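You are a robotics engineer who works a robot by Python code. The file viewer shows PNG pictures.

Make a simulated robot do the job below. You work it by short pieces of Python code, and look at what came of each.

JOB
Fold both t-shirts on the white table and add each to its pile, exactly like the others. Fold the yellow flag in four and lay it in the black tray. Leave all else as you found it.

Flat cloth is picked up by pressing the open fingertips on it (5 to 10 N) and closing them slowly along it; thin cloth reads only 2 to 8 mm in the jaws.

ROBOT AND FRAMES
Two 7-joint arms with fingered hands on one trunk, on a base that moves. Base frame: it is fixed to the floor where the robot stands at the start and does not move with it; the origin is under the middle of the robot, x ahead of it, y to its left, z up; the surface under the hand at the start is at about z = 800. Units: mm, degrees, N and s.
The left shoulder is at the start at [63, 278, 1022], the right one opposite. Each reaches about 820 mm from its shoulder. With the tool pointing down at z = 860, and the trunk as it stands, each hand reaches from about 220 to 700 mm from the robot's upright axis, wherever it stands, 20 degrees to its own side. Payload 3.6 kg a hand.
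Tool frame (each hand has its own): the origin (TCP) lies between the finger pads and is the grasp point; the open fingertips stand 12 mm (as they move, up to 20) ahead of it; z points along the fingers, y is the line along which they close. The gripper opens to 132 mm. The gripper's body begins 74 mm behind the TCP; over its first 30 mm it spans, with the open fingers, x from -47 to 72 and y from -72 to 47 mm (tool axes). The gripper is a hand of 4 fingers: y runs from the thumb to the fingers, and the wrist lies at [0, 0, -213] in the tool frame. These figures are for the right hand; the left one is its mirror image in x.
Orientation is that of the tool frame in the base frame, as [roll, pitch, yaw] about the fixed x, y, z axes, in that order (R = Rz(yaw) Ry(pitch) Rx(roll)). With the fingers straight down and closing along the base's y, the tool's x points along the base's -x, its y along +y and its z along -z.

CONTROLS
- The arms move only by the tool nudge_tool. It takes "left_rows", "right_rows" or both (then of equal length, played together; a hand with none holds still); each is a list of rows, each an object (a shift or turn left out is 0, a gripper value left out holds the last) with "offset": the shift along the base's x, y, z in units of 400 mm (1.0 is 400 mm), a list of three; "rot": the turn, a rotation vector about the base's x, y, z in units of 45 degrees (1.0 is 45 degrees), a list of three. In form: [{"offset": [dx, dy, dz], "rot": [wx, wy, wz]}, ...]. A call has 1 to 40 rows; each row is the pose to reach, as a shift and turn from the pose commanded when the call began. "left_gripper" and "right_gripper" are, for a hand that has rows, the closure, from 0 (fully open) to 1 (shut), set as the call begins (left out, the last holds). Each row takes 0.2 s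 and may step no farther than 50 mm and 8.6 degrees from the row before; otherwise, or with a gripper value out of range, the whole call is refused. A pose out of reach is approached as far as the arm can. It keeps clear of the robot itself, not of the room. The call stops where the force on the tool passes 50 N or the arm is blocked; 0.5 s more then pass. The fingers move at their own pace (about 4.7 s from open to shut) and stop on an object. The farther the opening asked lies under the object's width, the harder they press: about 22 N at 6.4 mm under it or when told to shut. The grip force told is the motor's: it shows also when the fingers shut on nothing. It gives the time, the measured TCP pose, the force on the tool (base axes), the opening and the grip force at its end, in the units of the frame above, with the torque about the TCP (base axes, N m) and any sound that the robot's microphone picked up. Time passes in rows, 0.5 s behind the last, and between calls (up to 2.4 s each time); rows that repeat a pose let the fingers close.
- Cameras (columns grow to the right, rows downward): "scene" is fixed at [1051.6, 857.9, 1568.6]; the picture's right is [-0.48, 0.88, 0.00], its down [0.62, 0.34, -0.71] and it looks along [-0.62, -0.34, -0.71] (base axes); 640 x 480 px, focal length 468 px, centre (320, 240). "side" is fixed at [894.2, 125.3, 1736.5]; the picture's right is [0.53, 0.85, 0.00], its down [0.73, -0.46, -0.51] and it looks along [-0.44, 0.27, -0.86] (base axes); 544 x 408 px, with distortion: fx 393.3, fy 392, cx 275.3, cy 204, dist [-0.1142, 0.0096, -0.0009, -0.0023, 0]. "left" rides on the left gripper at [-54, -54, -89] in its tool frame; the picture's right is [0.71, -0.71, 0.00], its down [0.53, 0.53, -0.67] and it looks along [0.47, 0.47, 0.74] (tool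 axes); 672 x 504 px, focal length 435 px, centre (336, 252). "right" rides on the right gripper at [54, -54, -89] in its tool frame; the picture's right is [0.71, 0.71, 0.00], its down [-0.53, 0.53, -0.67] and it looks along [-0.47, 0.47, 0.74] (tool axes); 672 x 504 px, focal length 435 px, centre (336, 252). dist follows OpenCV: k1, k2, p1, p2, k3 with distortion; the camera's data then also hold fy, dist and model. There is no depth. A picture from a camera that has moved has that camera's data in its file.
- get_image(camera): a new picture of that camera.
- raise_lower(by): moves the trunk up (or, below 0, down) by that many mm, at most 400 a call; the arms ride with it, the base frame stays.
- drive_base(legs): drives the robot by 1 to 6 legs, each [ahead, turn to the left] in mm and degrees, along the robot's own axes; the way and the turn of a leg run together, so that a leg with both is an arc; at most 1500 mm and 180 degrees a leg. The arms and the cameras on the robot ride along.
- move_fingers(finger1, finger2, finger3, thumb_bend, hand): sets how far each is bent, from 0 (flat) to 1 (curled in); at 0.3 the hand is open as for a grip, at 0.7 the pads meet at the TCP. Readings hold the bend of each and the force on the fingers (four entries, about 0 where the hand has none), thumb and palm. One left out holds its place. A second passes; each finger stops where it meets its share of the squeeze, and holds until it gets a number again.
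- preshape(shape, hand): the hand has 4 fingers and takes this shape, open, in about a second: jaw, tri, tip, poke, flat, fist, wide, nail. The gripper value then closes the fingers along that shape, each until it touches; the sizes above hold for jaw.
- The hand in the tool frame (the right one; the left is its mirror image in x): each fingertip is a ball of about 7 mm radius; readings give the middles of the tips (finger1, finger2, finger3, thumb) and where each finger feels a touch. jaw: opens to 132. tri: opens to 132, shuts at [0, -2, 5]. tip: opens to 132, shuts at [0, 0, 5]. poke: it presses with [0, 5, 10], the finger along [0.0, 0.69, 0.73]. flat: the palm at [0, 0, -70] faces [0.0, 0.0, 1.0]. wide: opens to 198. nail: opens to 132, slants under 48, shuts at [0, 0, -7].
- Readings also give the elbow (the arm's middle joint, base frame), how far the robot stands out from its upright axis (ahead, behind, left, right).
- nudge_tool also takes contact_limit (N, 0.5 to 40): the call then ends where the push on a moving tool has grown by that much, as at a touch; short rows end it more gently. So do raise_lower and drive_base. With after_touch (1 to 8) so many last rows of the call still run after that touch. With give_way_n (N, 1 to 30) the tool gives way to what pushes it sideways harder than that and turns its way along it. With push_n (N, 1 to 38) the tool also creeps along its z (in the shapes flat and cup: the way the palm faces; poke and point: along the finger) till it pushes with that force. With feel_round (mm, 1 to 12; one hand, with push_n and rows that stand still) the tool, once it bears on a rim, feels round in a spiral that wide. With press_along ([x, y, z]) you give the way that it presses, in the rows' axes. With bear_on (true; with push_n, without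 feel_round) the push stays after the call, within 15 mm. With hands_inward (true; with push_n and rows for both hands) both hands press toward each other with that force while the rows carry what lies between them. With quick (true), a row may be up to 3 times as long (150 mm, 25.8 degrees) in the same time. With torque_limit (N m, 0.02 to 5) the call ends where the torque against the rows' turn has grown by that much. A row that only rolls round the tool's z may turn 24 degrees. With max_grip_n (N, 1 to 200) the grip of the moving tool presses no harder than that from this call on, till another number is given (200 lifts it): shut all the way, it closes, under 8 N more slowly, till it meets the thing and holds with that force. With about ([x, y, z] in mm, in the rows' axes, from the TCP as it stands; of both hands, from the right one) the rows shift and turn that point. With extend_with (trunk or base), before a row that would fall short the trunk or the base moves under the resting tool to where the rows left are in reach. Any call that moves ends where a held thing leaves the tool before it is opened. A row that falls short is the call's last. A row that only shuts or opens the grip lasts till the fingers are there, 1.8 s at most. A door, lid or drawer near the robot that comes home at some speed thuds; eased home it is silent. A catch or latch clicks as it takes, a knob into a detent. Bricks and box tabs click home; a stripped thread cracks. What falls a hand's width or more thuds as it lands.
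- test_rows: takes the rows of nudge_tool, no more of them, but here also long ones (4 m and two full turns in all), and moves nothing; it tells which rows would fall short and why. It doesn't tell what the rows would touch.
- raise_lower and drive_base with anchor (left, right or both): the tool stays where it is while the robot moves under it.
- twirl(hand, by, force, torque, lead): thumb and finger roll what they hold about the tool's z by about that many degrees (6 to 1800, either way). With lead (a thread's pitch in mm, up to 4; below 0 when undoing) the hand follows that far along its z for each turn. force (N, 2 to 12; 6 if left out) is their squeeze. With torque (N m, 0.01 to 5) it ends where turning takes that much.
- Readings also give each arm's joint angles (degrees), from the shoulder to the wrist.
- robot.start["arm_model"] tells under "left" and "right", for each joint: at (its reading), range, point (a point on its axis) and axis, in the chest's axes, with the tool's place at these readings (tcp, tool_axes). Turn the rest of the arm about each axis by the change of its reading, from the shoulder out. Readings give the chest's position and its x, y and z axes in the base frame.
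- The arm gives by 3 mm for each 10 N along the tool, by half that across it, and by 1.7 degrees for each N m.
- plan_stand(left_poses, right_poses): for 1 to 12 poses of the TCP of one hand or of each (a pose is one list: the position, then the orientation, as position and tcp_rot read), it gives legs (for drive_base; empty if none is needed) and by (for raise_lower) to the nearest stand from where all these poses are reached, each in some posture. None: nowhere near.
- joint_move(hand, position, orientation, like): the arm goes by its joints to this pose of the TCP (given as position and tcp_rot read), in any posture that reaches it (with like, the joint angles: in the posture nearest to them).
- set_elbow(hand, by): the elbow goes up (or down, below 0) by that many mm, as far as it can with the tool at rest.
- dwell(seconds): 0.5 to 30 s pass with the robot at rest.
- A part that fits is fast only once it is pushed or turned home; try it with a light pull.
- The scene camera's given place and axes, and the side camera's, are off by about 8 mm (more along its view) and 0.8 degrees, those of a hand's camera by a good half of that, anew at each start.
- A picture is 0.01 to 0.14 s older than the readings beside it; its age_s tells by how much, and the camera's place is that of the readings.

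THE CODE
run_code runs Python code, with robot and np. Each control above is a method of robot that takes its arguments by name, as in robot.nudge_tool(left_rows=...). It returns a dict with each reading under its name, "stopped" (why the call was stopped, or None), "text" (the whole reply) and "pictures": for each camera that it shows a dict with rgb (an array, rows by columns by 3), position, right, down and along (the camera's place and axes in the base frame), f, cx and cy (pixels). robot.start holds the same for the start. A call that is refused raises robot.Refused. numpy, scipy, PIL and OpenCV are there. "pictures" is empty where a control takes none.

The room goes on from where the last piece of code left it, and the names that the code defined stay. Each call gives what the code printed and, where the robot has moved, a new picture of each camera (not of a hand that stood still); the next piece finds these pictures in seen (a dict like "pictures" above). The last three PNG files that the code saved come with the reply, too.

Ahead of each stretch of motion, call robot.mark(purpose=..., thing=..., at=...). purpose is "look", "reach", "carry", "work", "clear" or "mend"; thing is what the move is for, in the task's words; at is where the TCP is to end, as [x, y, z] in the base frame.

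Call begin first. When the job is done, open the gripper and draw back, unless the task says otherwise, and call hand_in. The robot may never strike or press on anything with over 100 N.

Request:
begin()

```text
The code runs in /workdir/runs/start0.
time_s: 0.0
left_position: [410.8, 409.9, 1004.8]
left_tcp_rot: [-179.6, 0.1, 179.7]
left_contact_force: [0.0, 0.0, 0.0]
left_torque: [0.0, 0.0, 0.0]
left_grip_width: 132.0
left_gripper_force: 0.0
left_shape: jaw
left_bend: [0.3, 0.3, 0.3, 0.3]
left_finger forces: [0.0, 0.0, 0.1, 0.0, 0.0, 0.0]
left_fingertips: [[-74.2, -0.4, 5.6], [-0.2, 73.2, 4.2], [72.8, -0.6, 5.1], [-0.1, -73.5, 5.3]]
left_joint angles: [76.6, 87.4, -36.8, 102.8, -72.4, 115.1, -50.2]
left_elbow: [195.0, 555.0, 1088.1]
right_position: [355.9, -6.8, 952.8]
right_tcp_rot: [179.8, 0.0, 179.6]
right_contact_force: [0.0, 0.0, 0.0]
right_torque: [0.0, 0.0, 0.0]
right_grip_width: 132.0
right_gripper_force: 0.0
right_shape: jaw
right_bend: [0.3, 0.3, 0.3, 0.3]
right_finger forces: [0.1, 0.1, 0.0, 0.0, 0.0, 0.0]
right_fingertips: [[72.8, -0.6, 4.8], [0.2, 72.0, 4.6], [-71.6, -0.2, 4.9], [0.7, -73.3, 4.4]]
right_joint angles: [95.0, 22.0, -46.7, 102.9, 96.3, -115.2, 11.7]
right_elbow: [377.0, -267.2, 1040.9]
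trunk travel left (down, up): [-287.0, 389.0]
robot x, y, heading: [-2.7, 1.1, -0.1]
stands out: [490.0, 250.0, 620.0, 350.0]
chest position: [23.2, 0.0, 1009.3]
chest axes: [[0.9943, 0.0, -0.1065], [0.0, 1.0, -0.0001], [0.1065, 0.0001, 0.9943]]
at 0 s; pictures: scene, right, left, side
```

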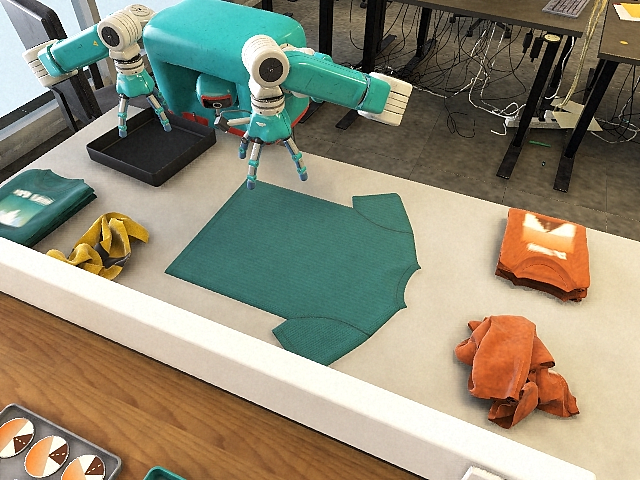

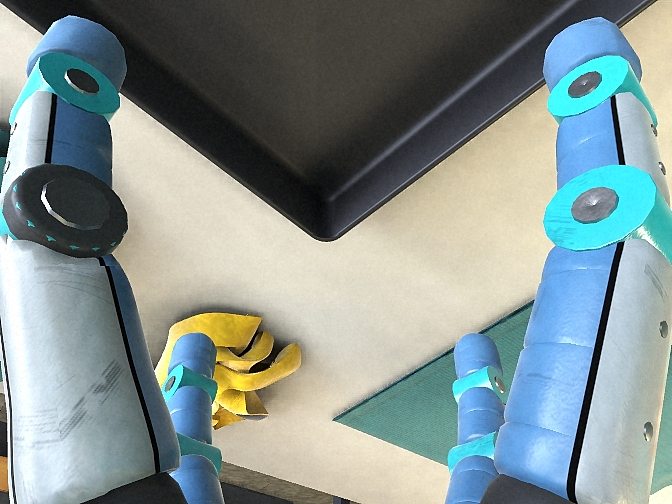

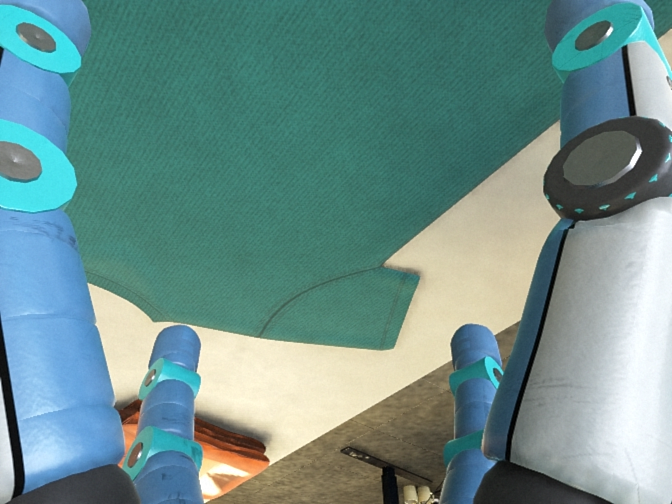

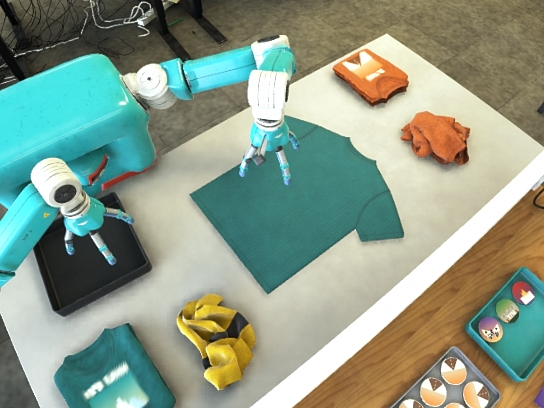

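```python
import cv2, json
from PIL import Image
S=robot.start
print(S.keys())
for k,v in S['pictures'].items():
    print(k,{a:(b if a!='rgb' else b.shape) for a,b in v.items()})
print(S['arm_model'])
def proj(p,P):
    P=np.asarray(P,float)
    d=P-np.array(p['position'])
    x=d@np.array(p['right']);y=d@np.array(p['down']);z=d@np.array(p['along'])
    x=x/z;y=y/z
    if p.get('dist') is not None:
        k1,k2,p1,p2,k3=p['dist']
        r2=x*x+y*y
        f=1+k1*r2+k2*r2*r2+k3*r2**3
        x,y=x*f+2*p1*x*y+p2*(r2+2*x*x), y*f+p1*(r2+2*y*y)+2*p2*x*y
    fx=p.get('fx',p.get('f'));fy=p.get('fy',fx)
    u=fx*x+p['cx'];v=fy*y+p['cy']
    u=np.where(z>0,u,-1e4)
    return np.stack([u,v],-1)
def ray(p,u,v):
    fx=p.get('fx',p.get('f'));fy=p.get('fy',fx)
    if p.get('dist') is not None:
        K=np.array([[fx,0,p['cx']],[0,fy,p['cy']],[0,0,1]])
        x,y=cv2.undistortPoints(np.array([[[u,v]]],float),K,np.array(p['dist'],float))[0,0]
    else:
        x=(u-p['cx'])/fx;y=(v-p['cy'])/fy
    d=x*np.array(p['right'])+y*np.array(p['down'])+np.array(p['along'])
    return np.array(p['position'],float),d/np.linalg.norm(d)
def bp(p,u,v,z=800):
    o,d=ray(p,u,v)
    return o+d*(z-o[2])/d[2]
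def ortho(p,x0=100,x1=1000,y0=-400,y1=1400,z=800,s=1.0,grid=100):
    # picture: up = +x, left = +y
    W=int((y1-y0)*s);H=int((x1-x0)*s)
    yy=y1-(np.arange(W)+.5)/s; xx=x1-(np.arange(H)+.5)/s
    X,Y=np.meshgrid(xx,yy,indexing='ij')
    uv=proj(p,np.stack([X,Y,np.full_like(X,z)],-1)).astype(np.float32)
    im=cv2.remap(np.ascontiguousarray(p['rgb']),uv[...,0],uv[...,1],cv2.INTER_CUBIC)
    if grid:
        ov=im.copy()
        for x in range(int(np.ceil(x0/grid)*grid),int(x1)+1,grid):
            r=int((x1-x)*s);cv2.line(ov,(0,r),(W,r),(255,255,255),1)
        for y in range(int(np.ceil(y0/grid)*grid),int(y1)+1,grid):
            c=int((y1-y)*s);cv2.line(ov,(c,0),(c,H),(255,255,255),1)
        im=cv2.addWeighted(im,.7,ov,.3,0)
        for x in range(int(np.ceil(x0/grid)*grid),int(x1)+1,grid):
            r=int((x1-x)*s);cv2.putText(im,str(x),(2,r-2),0,.4,(255,0,255),1)
        for y in range(int(np.ceil(y0/grid)*grid),int(y1)+1,grid):
            c=int((y1-y)*s);cv2.putText(im,str(y),(c+2,12),0,.4,(255,0,255),1)
    return im
def save(im,n): Image.fromarray(im).save(n)
P0=S['pictures']
save(ortho(P0['scene'],s=.8),'a.png');save(ortho(P0['side'],s=.8),'b.png')
```

```text
dict_keys(['stopped', 'text', 'time_s', 'left_position', 'left_tcp_rot', 'left_contact_force', 'left_torque', 'left_grip_width', 'left_gripper_force', 'left_shape', 'left_bend', 'left_finger forces', 'left_fingertips', 'left_joint angles', 'left_elbow', 'right_position', 'right_tcp_rot', 'right_contact_force', 'right_torque', 'right_grip_width', 'right_gripper_force', 'right_shape', 'right_bend', 'right_finger forces', 'right_fingertips', 'right_joint angles', 'right_elbow', 'trunk travel left (down, up)', 'robot x, y, heading', 'stands out', 'chest position', 'chest axes', 'pictures', 'arm_model'])
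scene {'position': array([1051.6,  857.9, 1568.6]), 'right': array([-0.4813,  0.8766,  0.    ]), 'down': array([ 0.6187,  0.3397, -0.7084]), 'along': array([-0.621 , -0.3409, -0.7058]), 'f': 467.7, 'cx': 320.0, 'cy': 240.0, 'age_s': 0.036, 'rgb': (480, 640, 3)}
right {'position': array([ 301.5,  -60.4, 1040.5]), 'right': array([-0.7014,  0.7128,  0.0039]), 'down': array([0.5305, 0.5183, 0.6707]), 'along': array([ 0.4761,  0.4726, -0.7417]), 'f': 435.0, 'cx': 336.0, 'cy': 252.0, 'age_s': 0.043, 'rgb': (504, 672, 3)}
left {'position': array([ 463.8,  356.2, 1094.1]), 'right': array([-0.7109, -0.7033,  0.0034]), 'down': array([-0.5239,  0.5328,  0.6646]), 'along': array([-0.4692,  0.4708, -0.7471]), 'f': 435.0, 'cx': 336.0, 'cy': 252.0, 'age_s': 0.031, 'rgb': (504, 672, 3)}
side {'position': array([ 894.2,  125.3, 1736.5]), 'right': array([0.5311, 0.8473, 0.    ]), 'down': array([ 0.7268, -0.4556, -0.5141]), 'along': array([-0.4356,  0.273 , -0.8577]), 'f': 393.3, 'cx': 275.3, 'cy': 204.0, 'fy': 392.0, 'dist': array([-0.1142,  0.0096, -0.0009, -0.0023,  0.    ]), 'model': 'radial', 'age_s': 0.035, 'rgb': (408, 544, 3)}
{'left': {'at': [76.63, 87.43, -36.8, 102.78, -72.39, 115.09, -50.24], 'range': [[-66.0, 170.0], [-23.0, 147.0], [-147.0, 147.0], [2.0, 144.0], [-164.0, 164.0], [-115.0, 115.0], [-172.0, 172.0]], 'point': [[18.9, 214.5, 1.4], [38.4, 278.0, 16.2], [69.2, 364.3, 35.3], [162.4, 554.5, 96.1], [235.6, 524.8, 151.8], [361.4, 411.3, 250.0], [367.4, 410.9, 195.3]], 'axis': [[0.0003, -0.9553, -0.2956], [0.2304, -0.2876, 0.9296], [-0.3287, -0.9222, -0.2038], [0.5954, -0.0348, -0.8027], [-0.6423, 0.5797, -0.5015], [0.6402, 0.7654, 0.0648], [-0.1093, 0.0072, 0.994]], 'slides': [False, False, False, False, False, False, False], 'tcp': [384.7, 409.7, 38.4], 'tool_axes': [[-0.994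, 0.0051, -0.1093], [0.0058, 1.0, -0.0066], [0.1093, -0.0072, -0.994]]}, 'right': {'at': [95.02, 22.02, -46.75, 102.94, 96.3, -115.17, 11.68], 'range': [[-66.0, 170.0], [-23.0, 147.0], [-147.0, 147.0], [2.0, 144.0], [-164.0, 164.0], [-115.0, 115.0], [-172.0, 172.0]], 'point': [[18.9, -214.6, 1.4], [38.9, -276.2, 22.3], [131.8, -281.3, 32.5], [348.6, -267.1, 69.3], [356.4, -181.2, 112.8], [313.0, -7.6, 192.5], [318.9, -7.4, 137.8]], 'axis': [[-0.0003, -0.9554, 0.2955], [0.0884, -0.2943, -0.9516], [0.9925, -0.0547, 0.1091], [-0.122, -0.4395, 0.8899], [-0.2215, 0.8861, 0.4072], [0.975, 0.1948, 0.1065], [0.1078, 0.0039, -0.9942]], 'slides': [False, False, False, False, False, False, False], 'tcp': [336.0, -6.8, -19.1], 'tool_axes': [[-0.9941, 0.0077, -0.1078], [0.0073, 1.0, 0.0047], [0.1078, 0.0039, -0.9942]]}}
at 0 s; pictures: a.png, b.png
```

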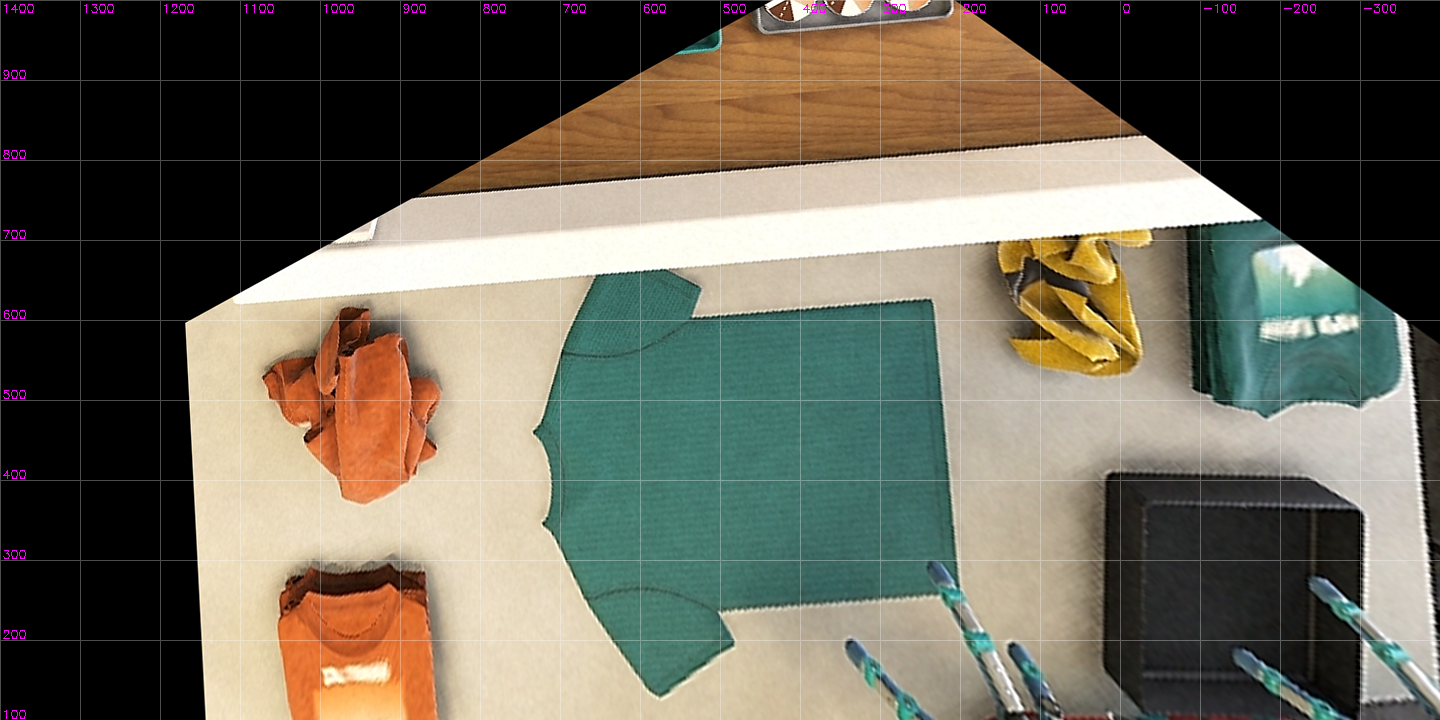

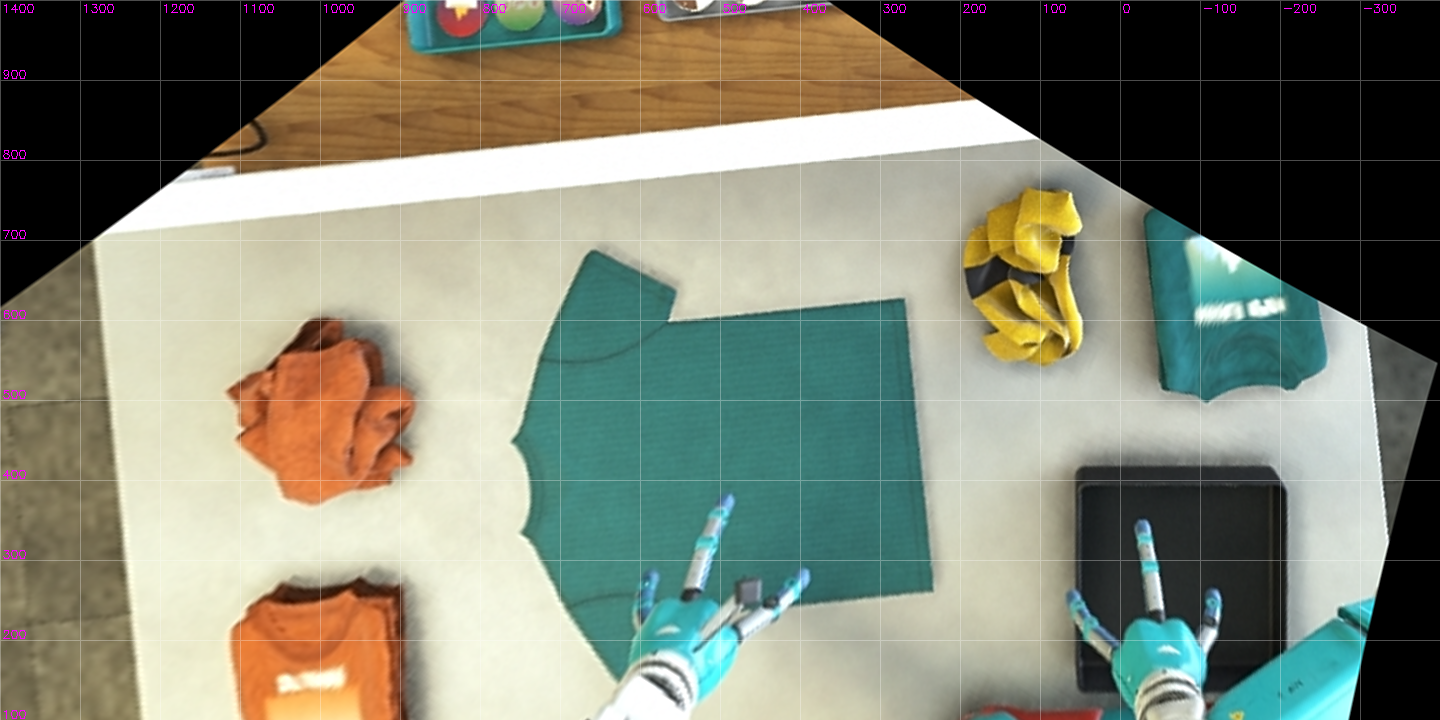

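```python
def crop(p,u0,v0,u1,v1,k=4,grid=20):
    im=p['rgb'][v0:v1,u0:u1]
    im=cv2.resize(im,None,fx=k,fy=k,interpolation=cv2.INTER_CUBIC)
    if grid:
        for u in range(int(np.ceil(u0/grid)*grid),u1,grid):
            c=int((u-u0+.5)*k);cv2.line(im,(c,0),(c,6),(255,0,255),1);cv2.putText(im,str(u),(c-8,17),0,.35,(255,0,255),1)
        for v in range(int(np.ceil(v0/grid)*grid),v1,grid):
            r=int((v-v0+.5)*k);cv2.line(im,(0,r),(6,r),(255,0,255),1);cv2.putText(im,str(v),(8,r+4),0,.35,(255,0,255),1)
    return im
save(crop(P0['scene'],0,0,640,480,k=2.5 and 2),'a.png')
save(crop(P0['side'],0,0,544,408,k=3),'b.png')
save(np.hstack([crop(P0['scene'],480,190,610,320,k=6),crop(P0['side'],320,30,430,160,k=6)]),'c.png')
```

```text
at 0 s; pictures: a.png, b.png, c.png
```

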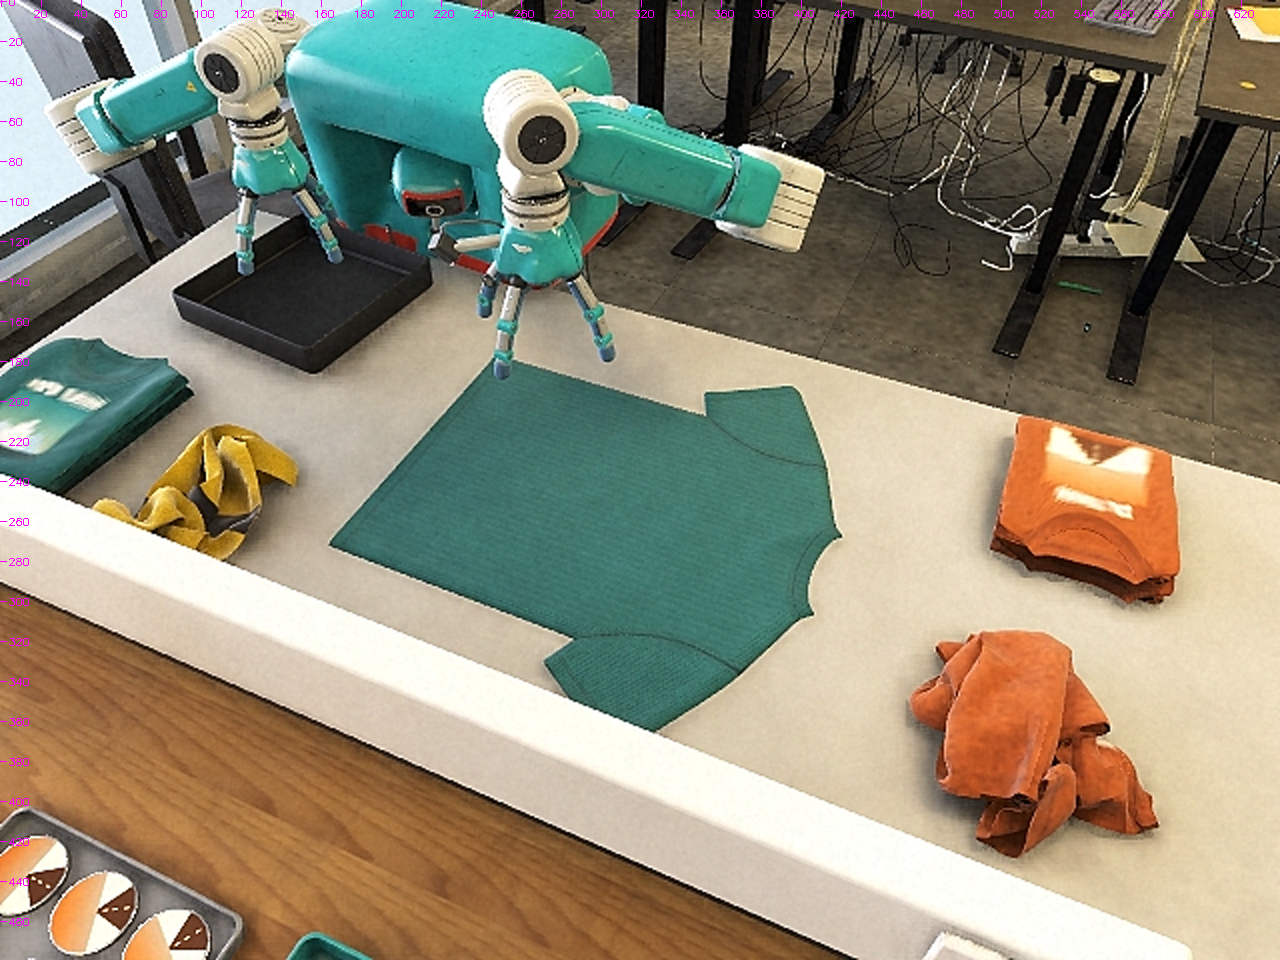

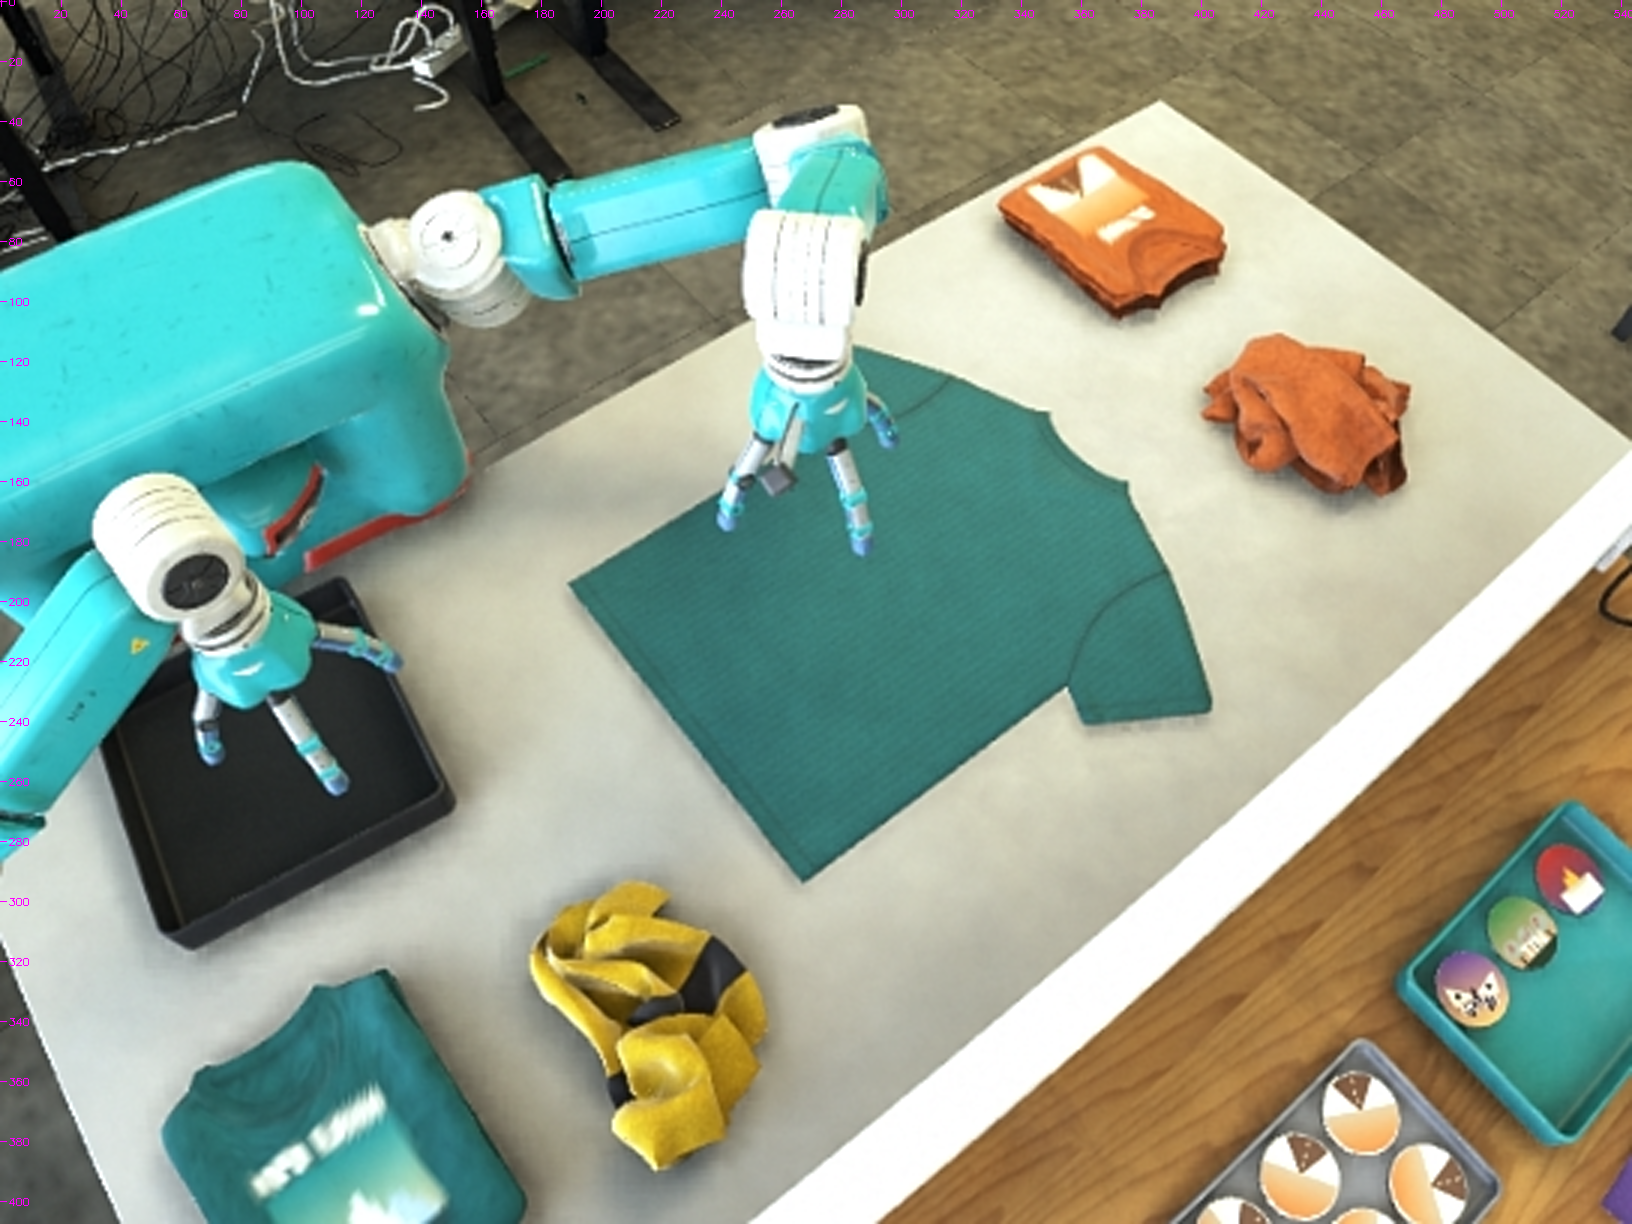

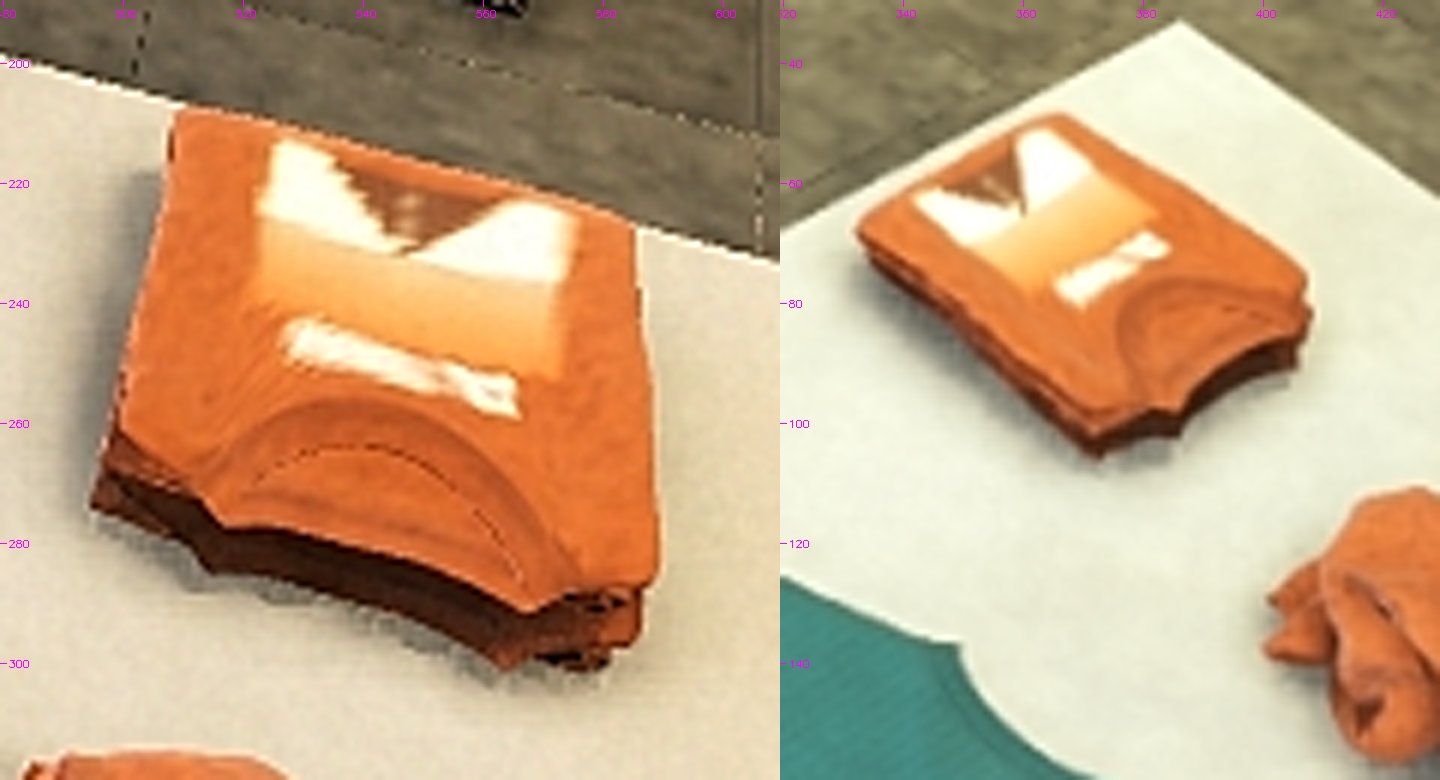

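```python
from scipy.spatial.transform import Rotation as Rot
def tips_world(r,h):
    R=Rot.from_euler('xyz',r[h+'_tcp_rot'],degrees=True).as_matrix()
    return np.array(r[h+'_position'])+np.array(r[h+'_fingertips'])@R.T
def patch(p,u,v,r=12,k=10,mark=True):
    M=np.array([[k,0,-(u-r)*k],[0,k,-(v-r)*k]],float)
    im=cv2.warpAffine(np.ascontiguousarray(p['rgb']),M,(2*r*k,2*r*k),flags=cv2.INTER_CUBIC)
    if mark: cv2.drawMarker(im,(r*k,r*k),(255,0,255),cv2.MARKER_CROSS,14,1)
    return im
def sheet(items,cols=6):
    ims=[]
    for lab,p,u,v in items:
        im=patch(p,u,v);cv2.putText(im,f'{lab} {u:.1f},{v:.1f}',(3,14),0,.45,(255,0,0),1);ims.append(im)
    while len(ims)%cols: ims.append(np.zeros_like(ims[0]))
    return np.vstack([np.hstack(ims[i:i+cols]) for i in range(0,len(ims),cols)])
obs={'A':{'scene':(164.5,271.5),'side':(267.5,293.5),'right':(332,420)},
'C':{'scene':(285.5,318.5),'side':(355.5,229)},
'D':{'scene':(272,330.5),'side':(361,241)},
'F':{'scene':(406.5,307),'side':(375.5,160)},
'G':{'scene':(421,268),'side':(349,137),'left':(155,321)},
'H':{'scene':(352.5,207),'left':(384,265)},
'I':{'scene':(352.5,196),'left':(419,274)},
'J':{'scene':(396,193),'left':(394,349)},
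'K':{'scene':(412.5,233),'side':(317,124.5),'left':(259,337)},
'L':{'scene':(370,335),'side':(389.5,190)},
}
items=[(k+c[:2],P0[c],*uv) for k,o in obs.items() for c,uv in o.items()]
save(sheet(items),'a.png')
items=[]
for h in('left','right'):
    T=tips_world(S,h)
    for c in('scene','side'):
        uv=proj(P0[c],T)
        for i in range(4): items.append((h[0]+str(i)+c[:2],P0[c],*uv[i]))
save(sheet(items,4),'b.png')
```

```text
at 0 s; pictures: a.png, b.png
```

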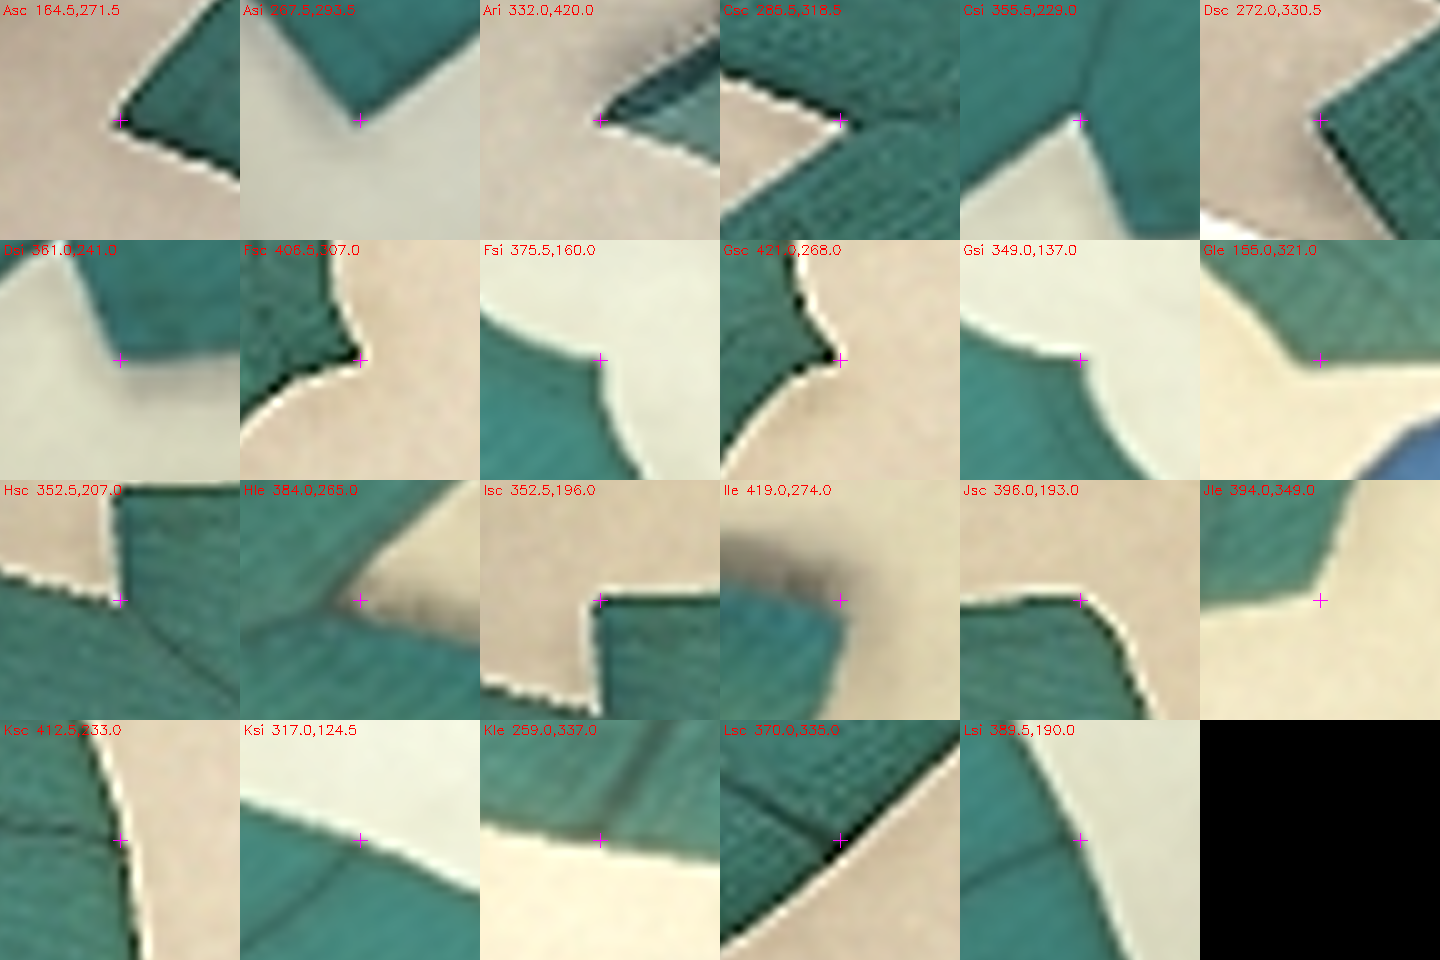

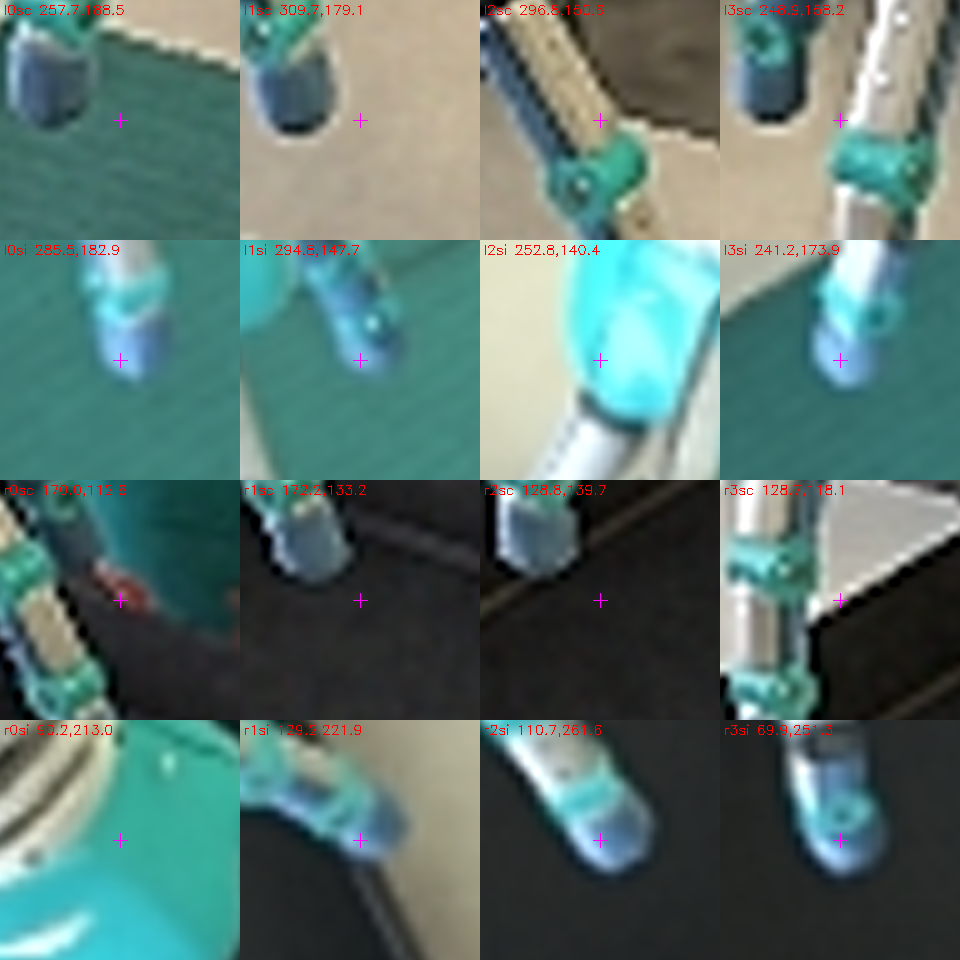

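```python
from scipy.optimize import least_squares
obs['H']['left']=(381.5,266);obs['I']['left']=(420,276);obs['J']['left']=(393,348);obs['G']['left']=(153.5,321.5);obs['K']['left']=(259,336.5);obs['C']['scene']=(286.5,319)
TL=tips_world(S,'left');TR=tips_world(S,'right')
known=[('scene',TL[0],(250.5,186.0),'l'),('scene',TL[1],(303.2,177.1),'l'),('scene',TL[3],(241.9,155.4),'l'),
('side',TL[0],(286.8,182.1),'l'),('side',TL[1],(296.0,146.7),'l'),('side',TL[3],(241.7,173.7),'l'),
('scene',TR[1],(167.7,128.0),'r'),('scene',TR[2],(122.5,133.9),'r'),
('side',TR[1],(130.4,220.9),'r'),('side',TR[2],(112.2,261.4),'r'),('side',TR[3],(70.7,251.3),'r')]
def adj(p,d):
    q=dict(p);R=Rot.from_rotvec(np.radians(d[3:6])).as_matrix()
    q['position']=np.array(p['position'])+d[:3]
    for a in('right','down','along'): q[a]=R@np.array(p[a])
    return q
cams=['scene','side','left','right'];names=list(obs)
def res(x,show=False):
    C={c:adj(P0[c],x[6*i:6*i+6]) for i,c in enumerate(cams)}
    r=[]
    for i,c in enumerate(cams):
        s=(6,.6) if i<2 else (4,.45)
        r+=list(x[6*i:6*i+3]/s[0])+list(x[6*i+3:6*i+6]/s[1])
    z=x[24];r.append((z-803)/10)
    off={'l':x[25:28],'r':x[28:31]};r+=list(x[25:31]/2.5)
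    for j,n in enumerate(names):
        P=x[31+3*j:34+3*j]
        r.append((P[2]-z)/(6 if n in 'DI' else 1.5))
        for c,uv in obs[n].items():
            e=proj(C[c],P)-uv; r+=list(e/.7)
            if show: print(n,c,e.round(1),P.round(0))
    for c,P,uv,h in known:
        e=proj(C[c],P+off[h])-uv;r+=list(e/.8)
        if show: print(c,e.round(1))
    return np.array(r)
x0=np.zeros(31+3*len(names));x0[24]=803
for j,n in enumerate(names): x0[31+3*j:34+3*j]=bp(P0['scene'],*obs[n]['scene'])
sol=least_squares(res,x0);res(sol.x,True);print(sol.x[:31].round(2))
CAL={'scene':sol.x[:6],'side':sol.x[6:12]}
def cal(p,name): return adj(p,CAL[name]) if name in CAL else p
```

```text
A scene [0.  0.1] [629. 264. 807.]
A side [-0.1  0.1] [629. 264. 807.]
A right [ 0.1 -0. ] [629. 264. 807.]
C scene [-0.1  0.1] [605. 554. 806.]
C side [-0.1 -0.2] [605. 554. 806.]
D scene [0. 0.] [641. 544. 806.]
D side [-0. -0.] [641. 544. 806.]
F scene [ 0.1 -0.5] [459. 749. 806.]
F side [0.4 0.4] [459. 749. 806.]
G scene [-0.  -0.2] [346. 738. 806.]
G side [ 0.4 -0.1] [346. 738. 806.]
G left [ 0.1 -0.1] [346. 738. 806.]
H scene [ 0.2 -0.3] [238. 520. 806.]
H left [-0.1 -0.1] [238. 520. 806.]
I scene [-0.1  0.2] [204. 502. 808.]
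I left [0.  0.1] [204. 502. 808.]
J scene [ 0.2 -0. ] [134. 593. 807.]
J left [ 0.  -0.1] [134. 593. 807.]
K scene [-0.1 -0. ] [252. 682. 806.]
K side [-0.   0.4] [252. 682. 806.]
K left [-0.   0.3] [252. 682. 806.]
L scene [-0.1  0.5] [559. 713. 807.]
L side [-0.5 -0.5] [559. 713. 807.]
scene [ 0.2 -0.1]
scene [-0.2  0.1]
scene [ 0.4 -0.1]
side [-0.1  0.1]
side [-0.4 -0.1]
side [ 0.4 -0.2]
scene [-0.7  0.2]
scene [0.5 0.1]
side [-0.2  0.3]
side [-0.2 -0.3]
side [ 0.3 -0.1]
[-7.5000e-01  2.3600e+00 -1.3400e+00  9.5000e-01  2.9000e-01  8.0000e-02
 -3.3300e+00 -1.3400e+00 -1.7000e+00 -3.7000e-01 -1.3000e-01 -4.5000e-01
 -1.5200e+00 -8.2000e-01  5.4000e-01  5.0000e-02  1.2000e-01  2.2000e-01
 -1.7900e+00  1.3800e+00 -6.1000e-01  3.0000e-02  1.4000e-01  2.3000e-01
  8.0628e+02  2.3800e+00 -1.0900e+00 -5.2000e-01 -3.8000e-01  6.9000e-01
  8.7000e-01]
at 0 s; pictures: none, as the robot has not moved
```

```python
sc=cal(P0['scene'],'scene');si=cal(P0['side'],'side')
save(ortho(sc,0,900,-400,1350,z=805,s=.9),'a.png');save(ortho(si,0,900,-400,1350,z=805,s=.9),'b.png')
def tri(a,uva,b,uvb):
    o1,d1=ray(a,*uva);o2,d2=ray(b,*uvb)
    t=np.linalg.lstsq(np.stack([d1,-d2],1),o2-o1,rcond=None)[0]
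    p,q=o1+t[0]*d1,o2+t[1]*d2
    return ((p+q)/2).round(1),round(np.linalg.norm(p-q),1)
print('orange collar',tri(sc,(516.5,277),si,(385,97.5)),tri(sc,(566,291),si,(408,81.5)))
print('orange text',tri(sc,(527,245),si,(367,79)),tri(sc,(564,255),si,(383,70)))
print('orange print',tri(sc,(526,213),si,(342,61.5)),tri(sc,(574,226),si,(361,51.5)))
save(np.hstack([crop(P0['scene'],0,150,120,270,k=6),crop(P0['side'],45,288,185,408,k=6)]),'c.png')
```

```text
orange collar (array([291.5, 924.9, 830.6]), np.float64(2.8)) (array([ 293.9, 1019.1,  850.9]), np.float64(12.4))
orange text (array([198.9, 923.2, 841.2]), np.float64(0.0)) (array([193.9, 998.5, 843.7]), np.float64(1.3))
orange print (array([ 92.4, 900. , 845.6]), np.float64(6.1)) (array([  69.3, 1007. ,  832.2]), np.float64(0.9))
at 0 s; pictures: a.png, b.png, c.png
```

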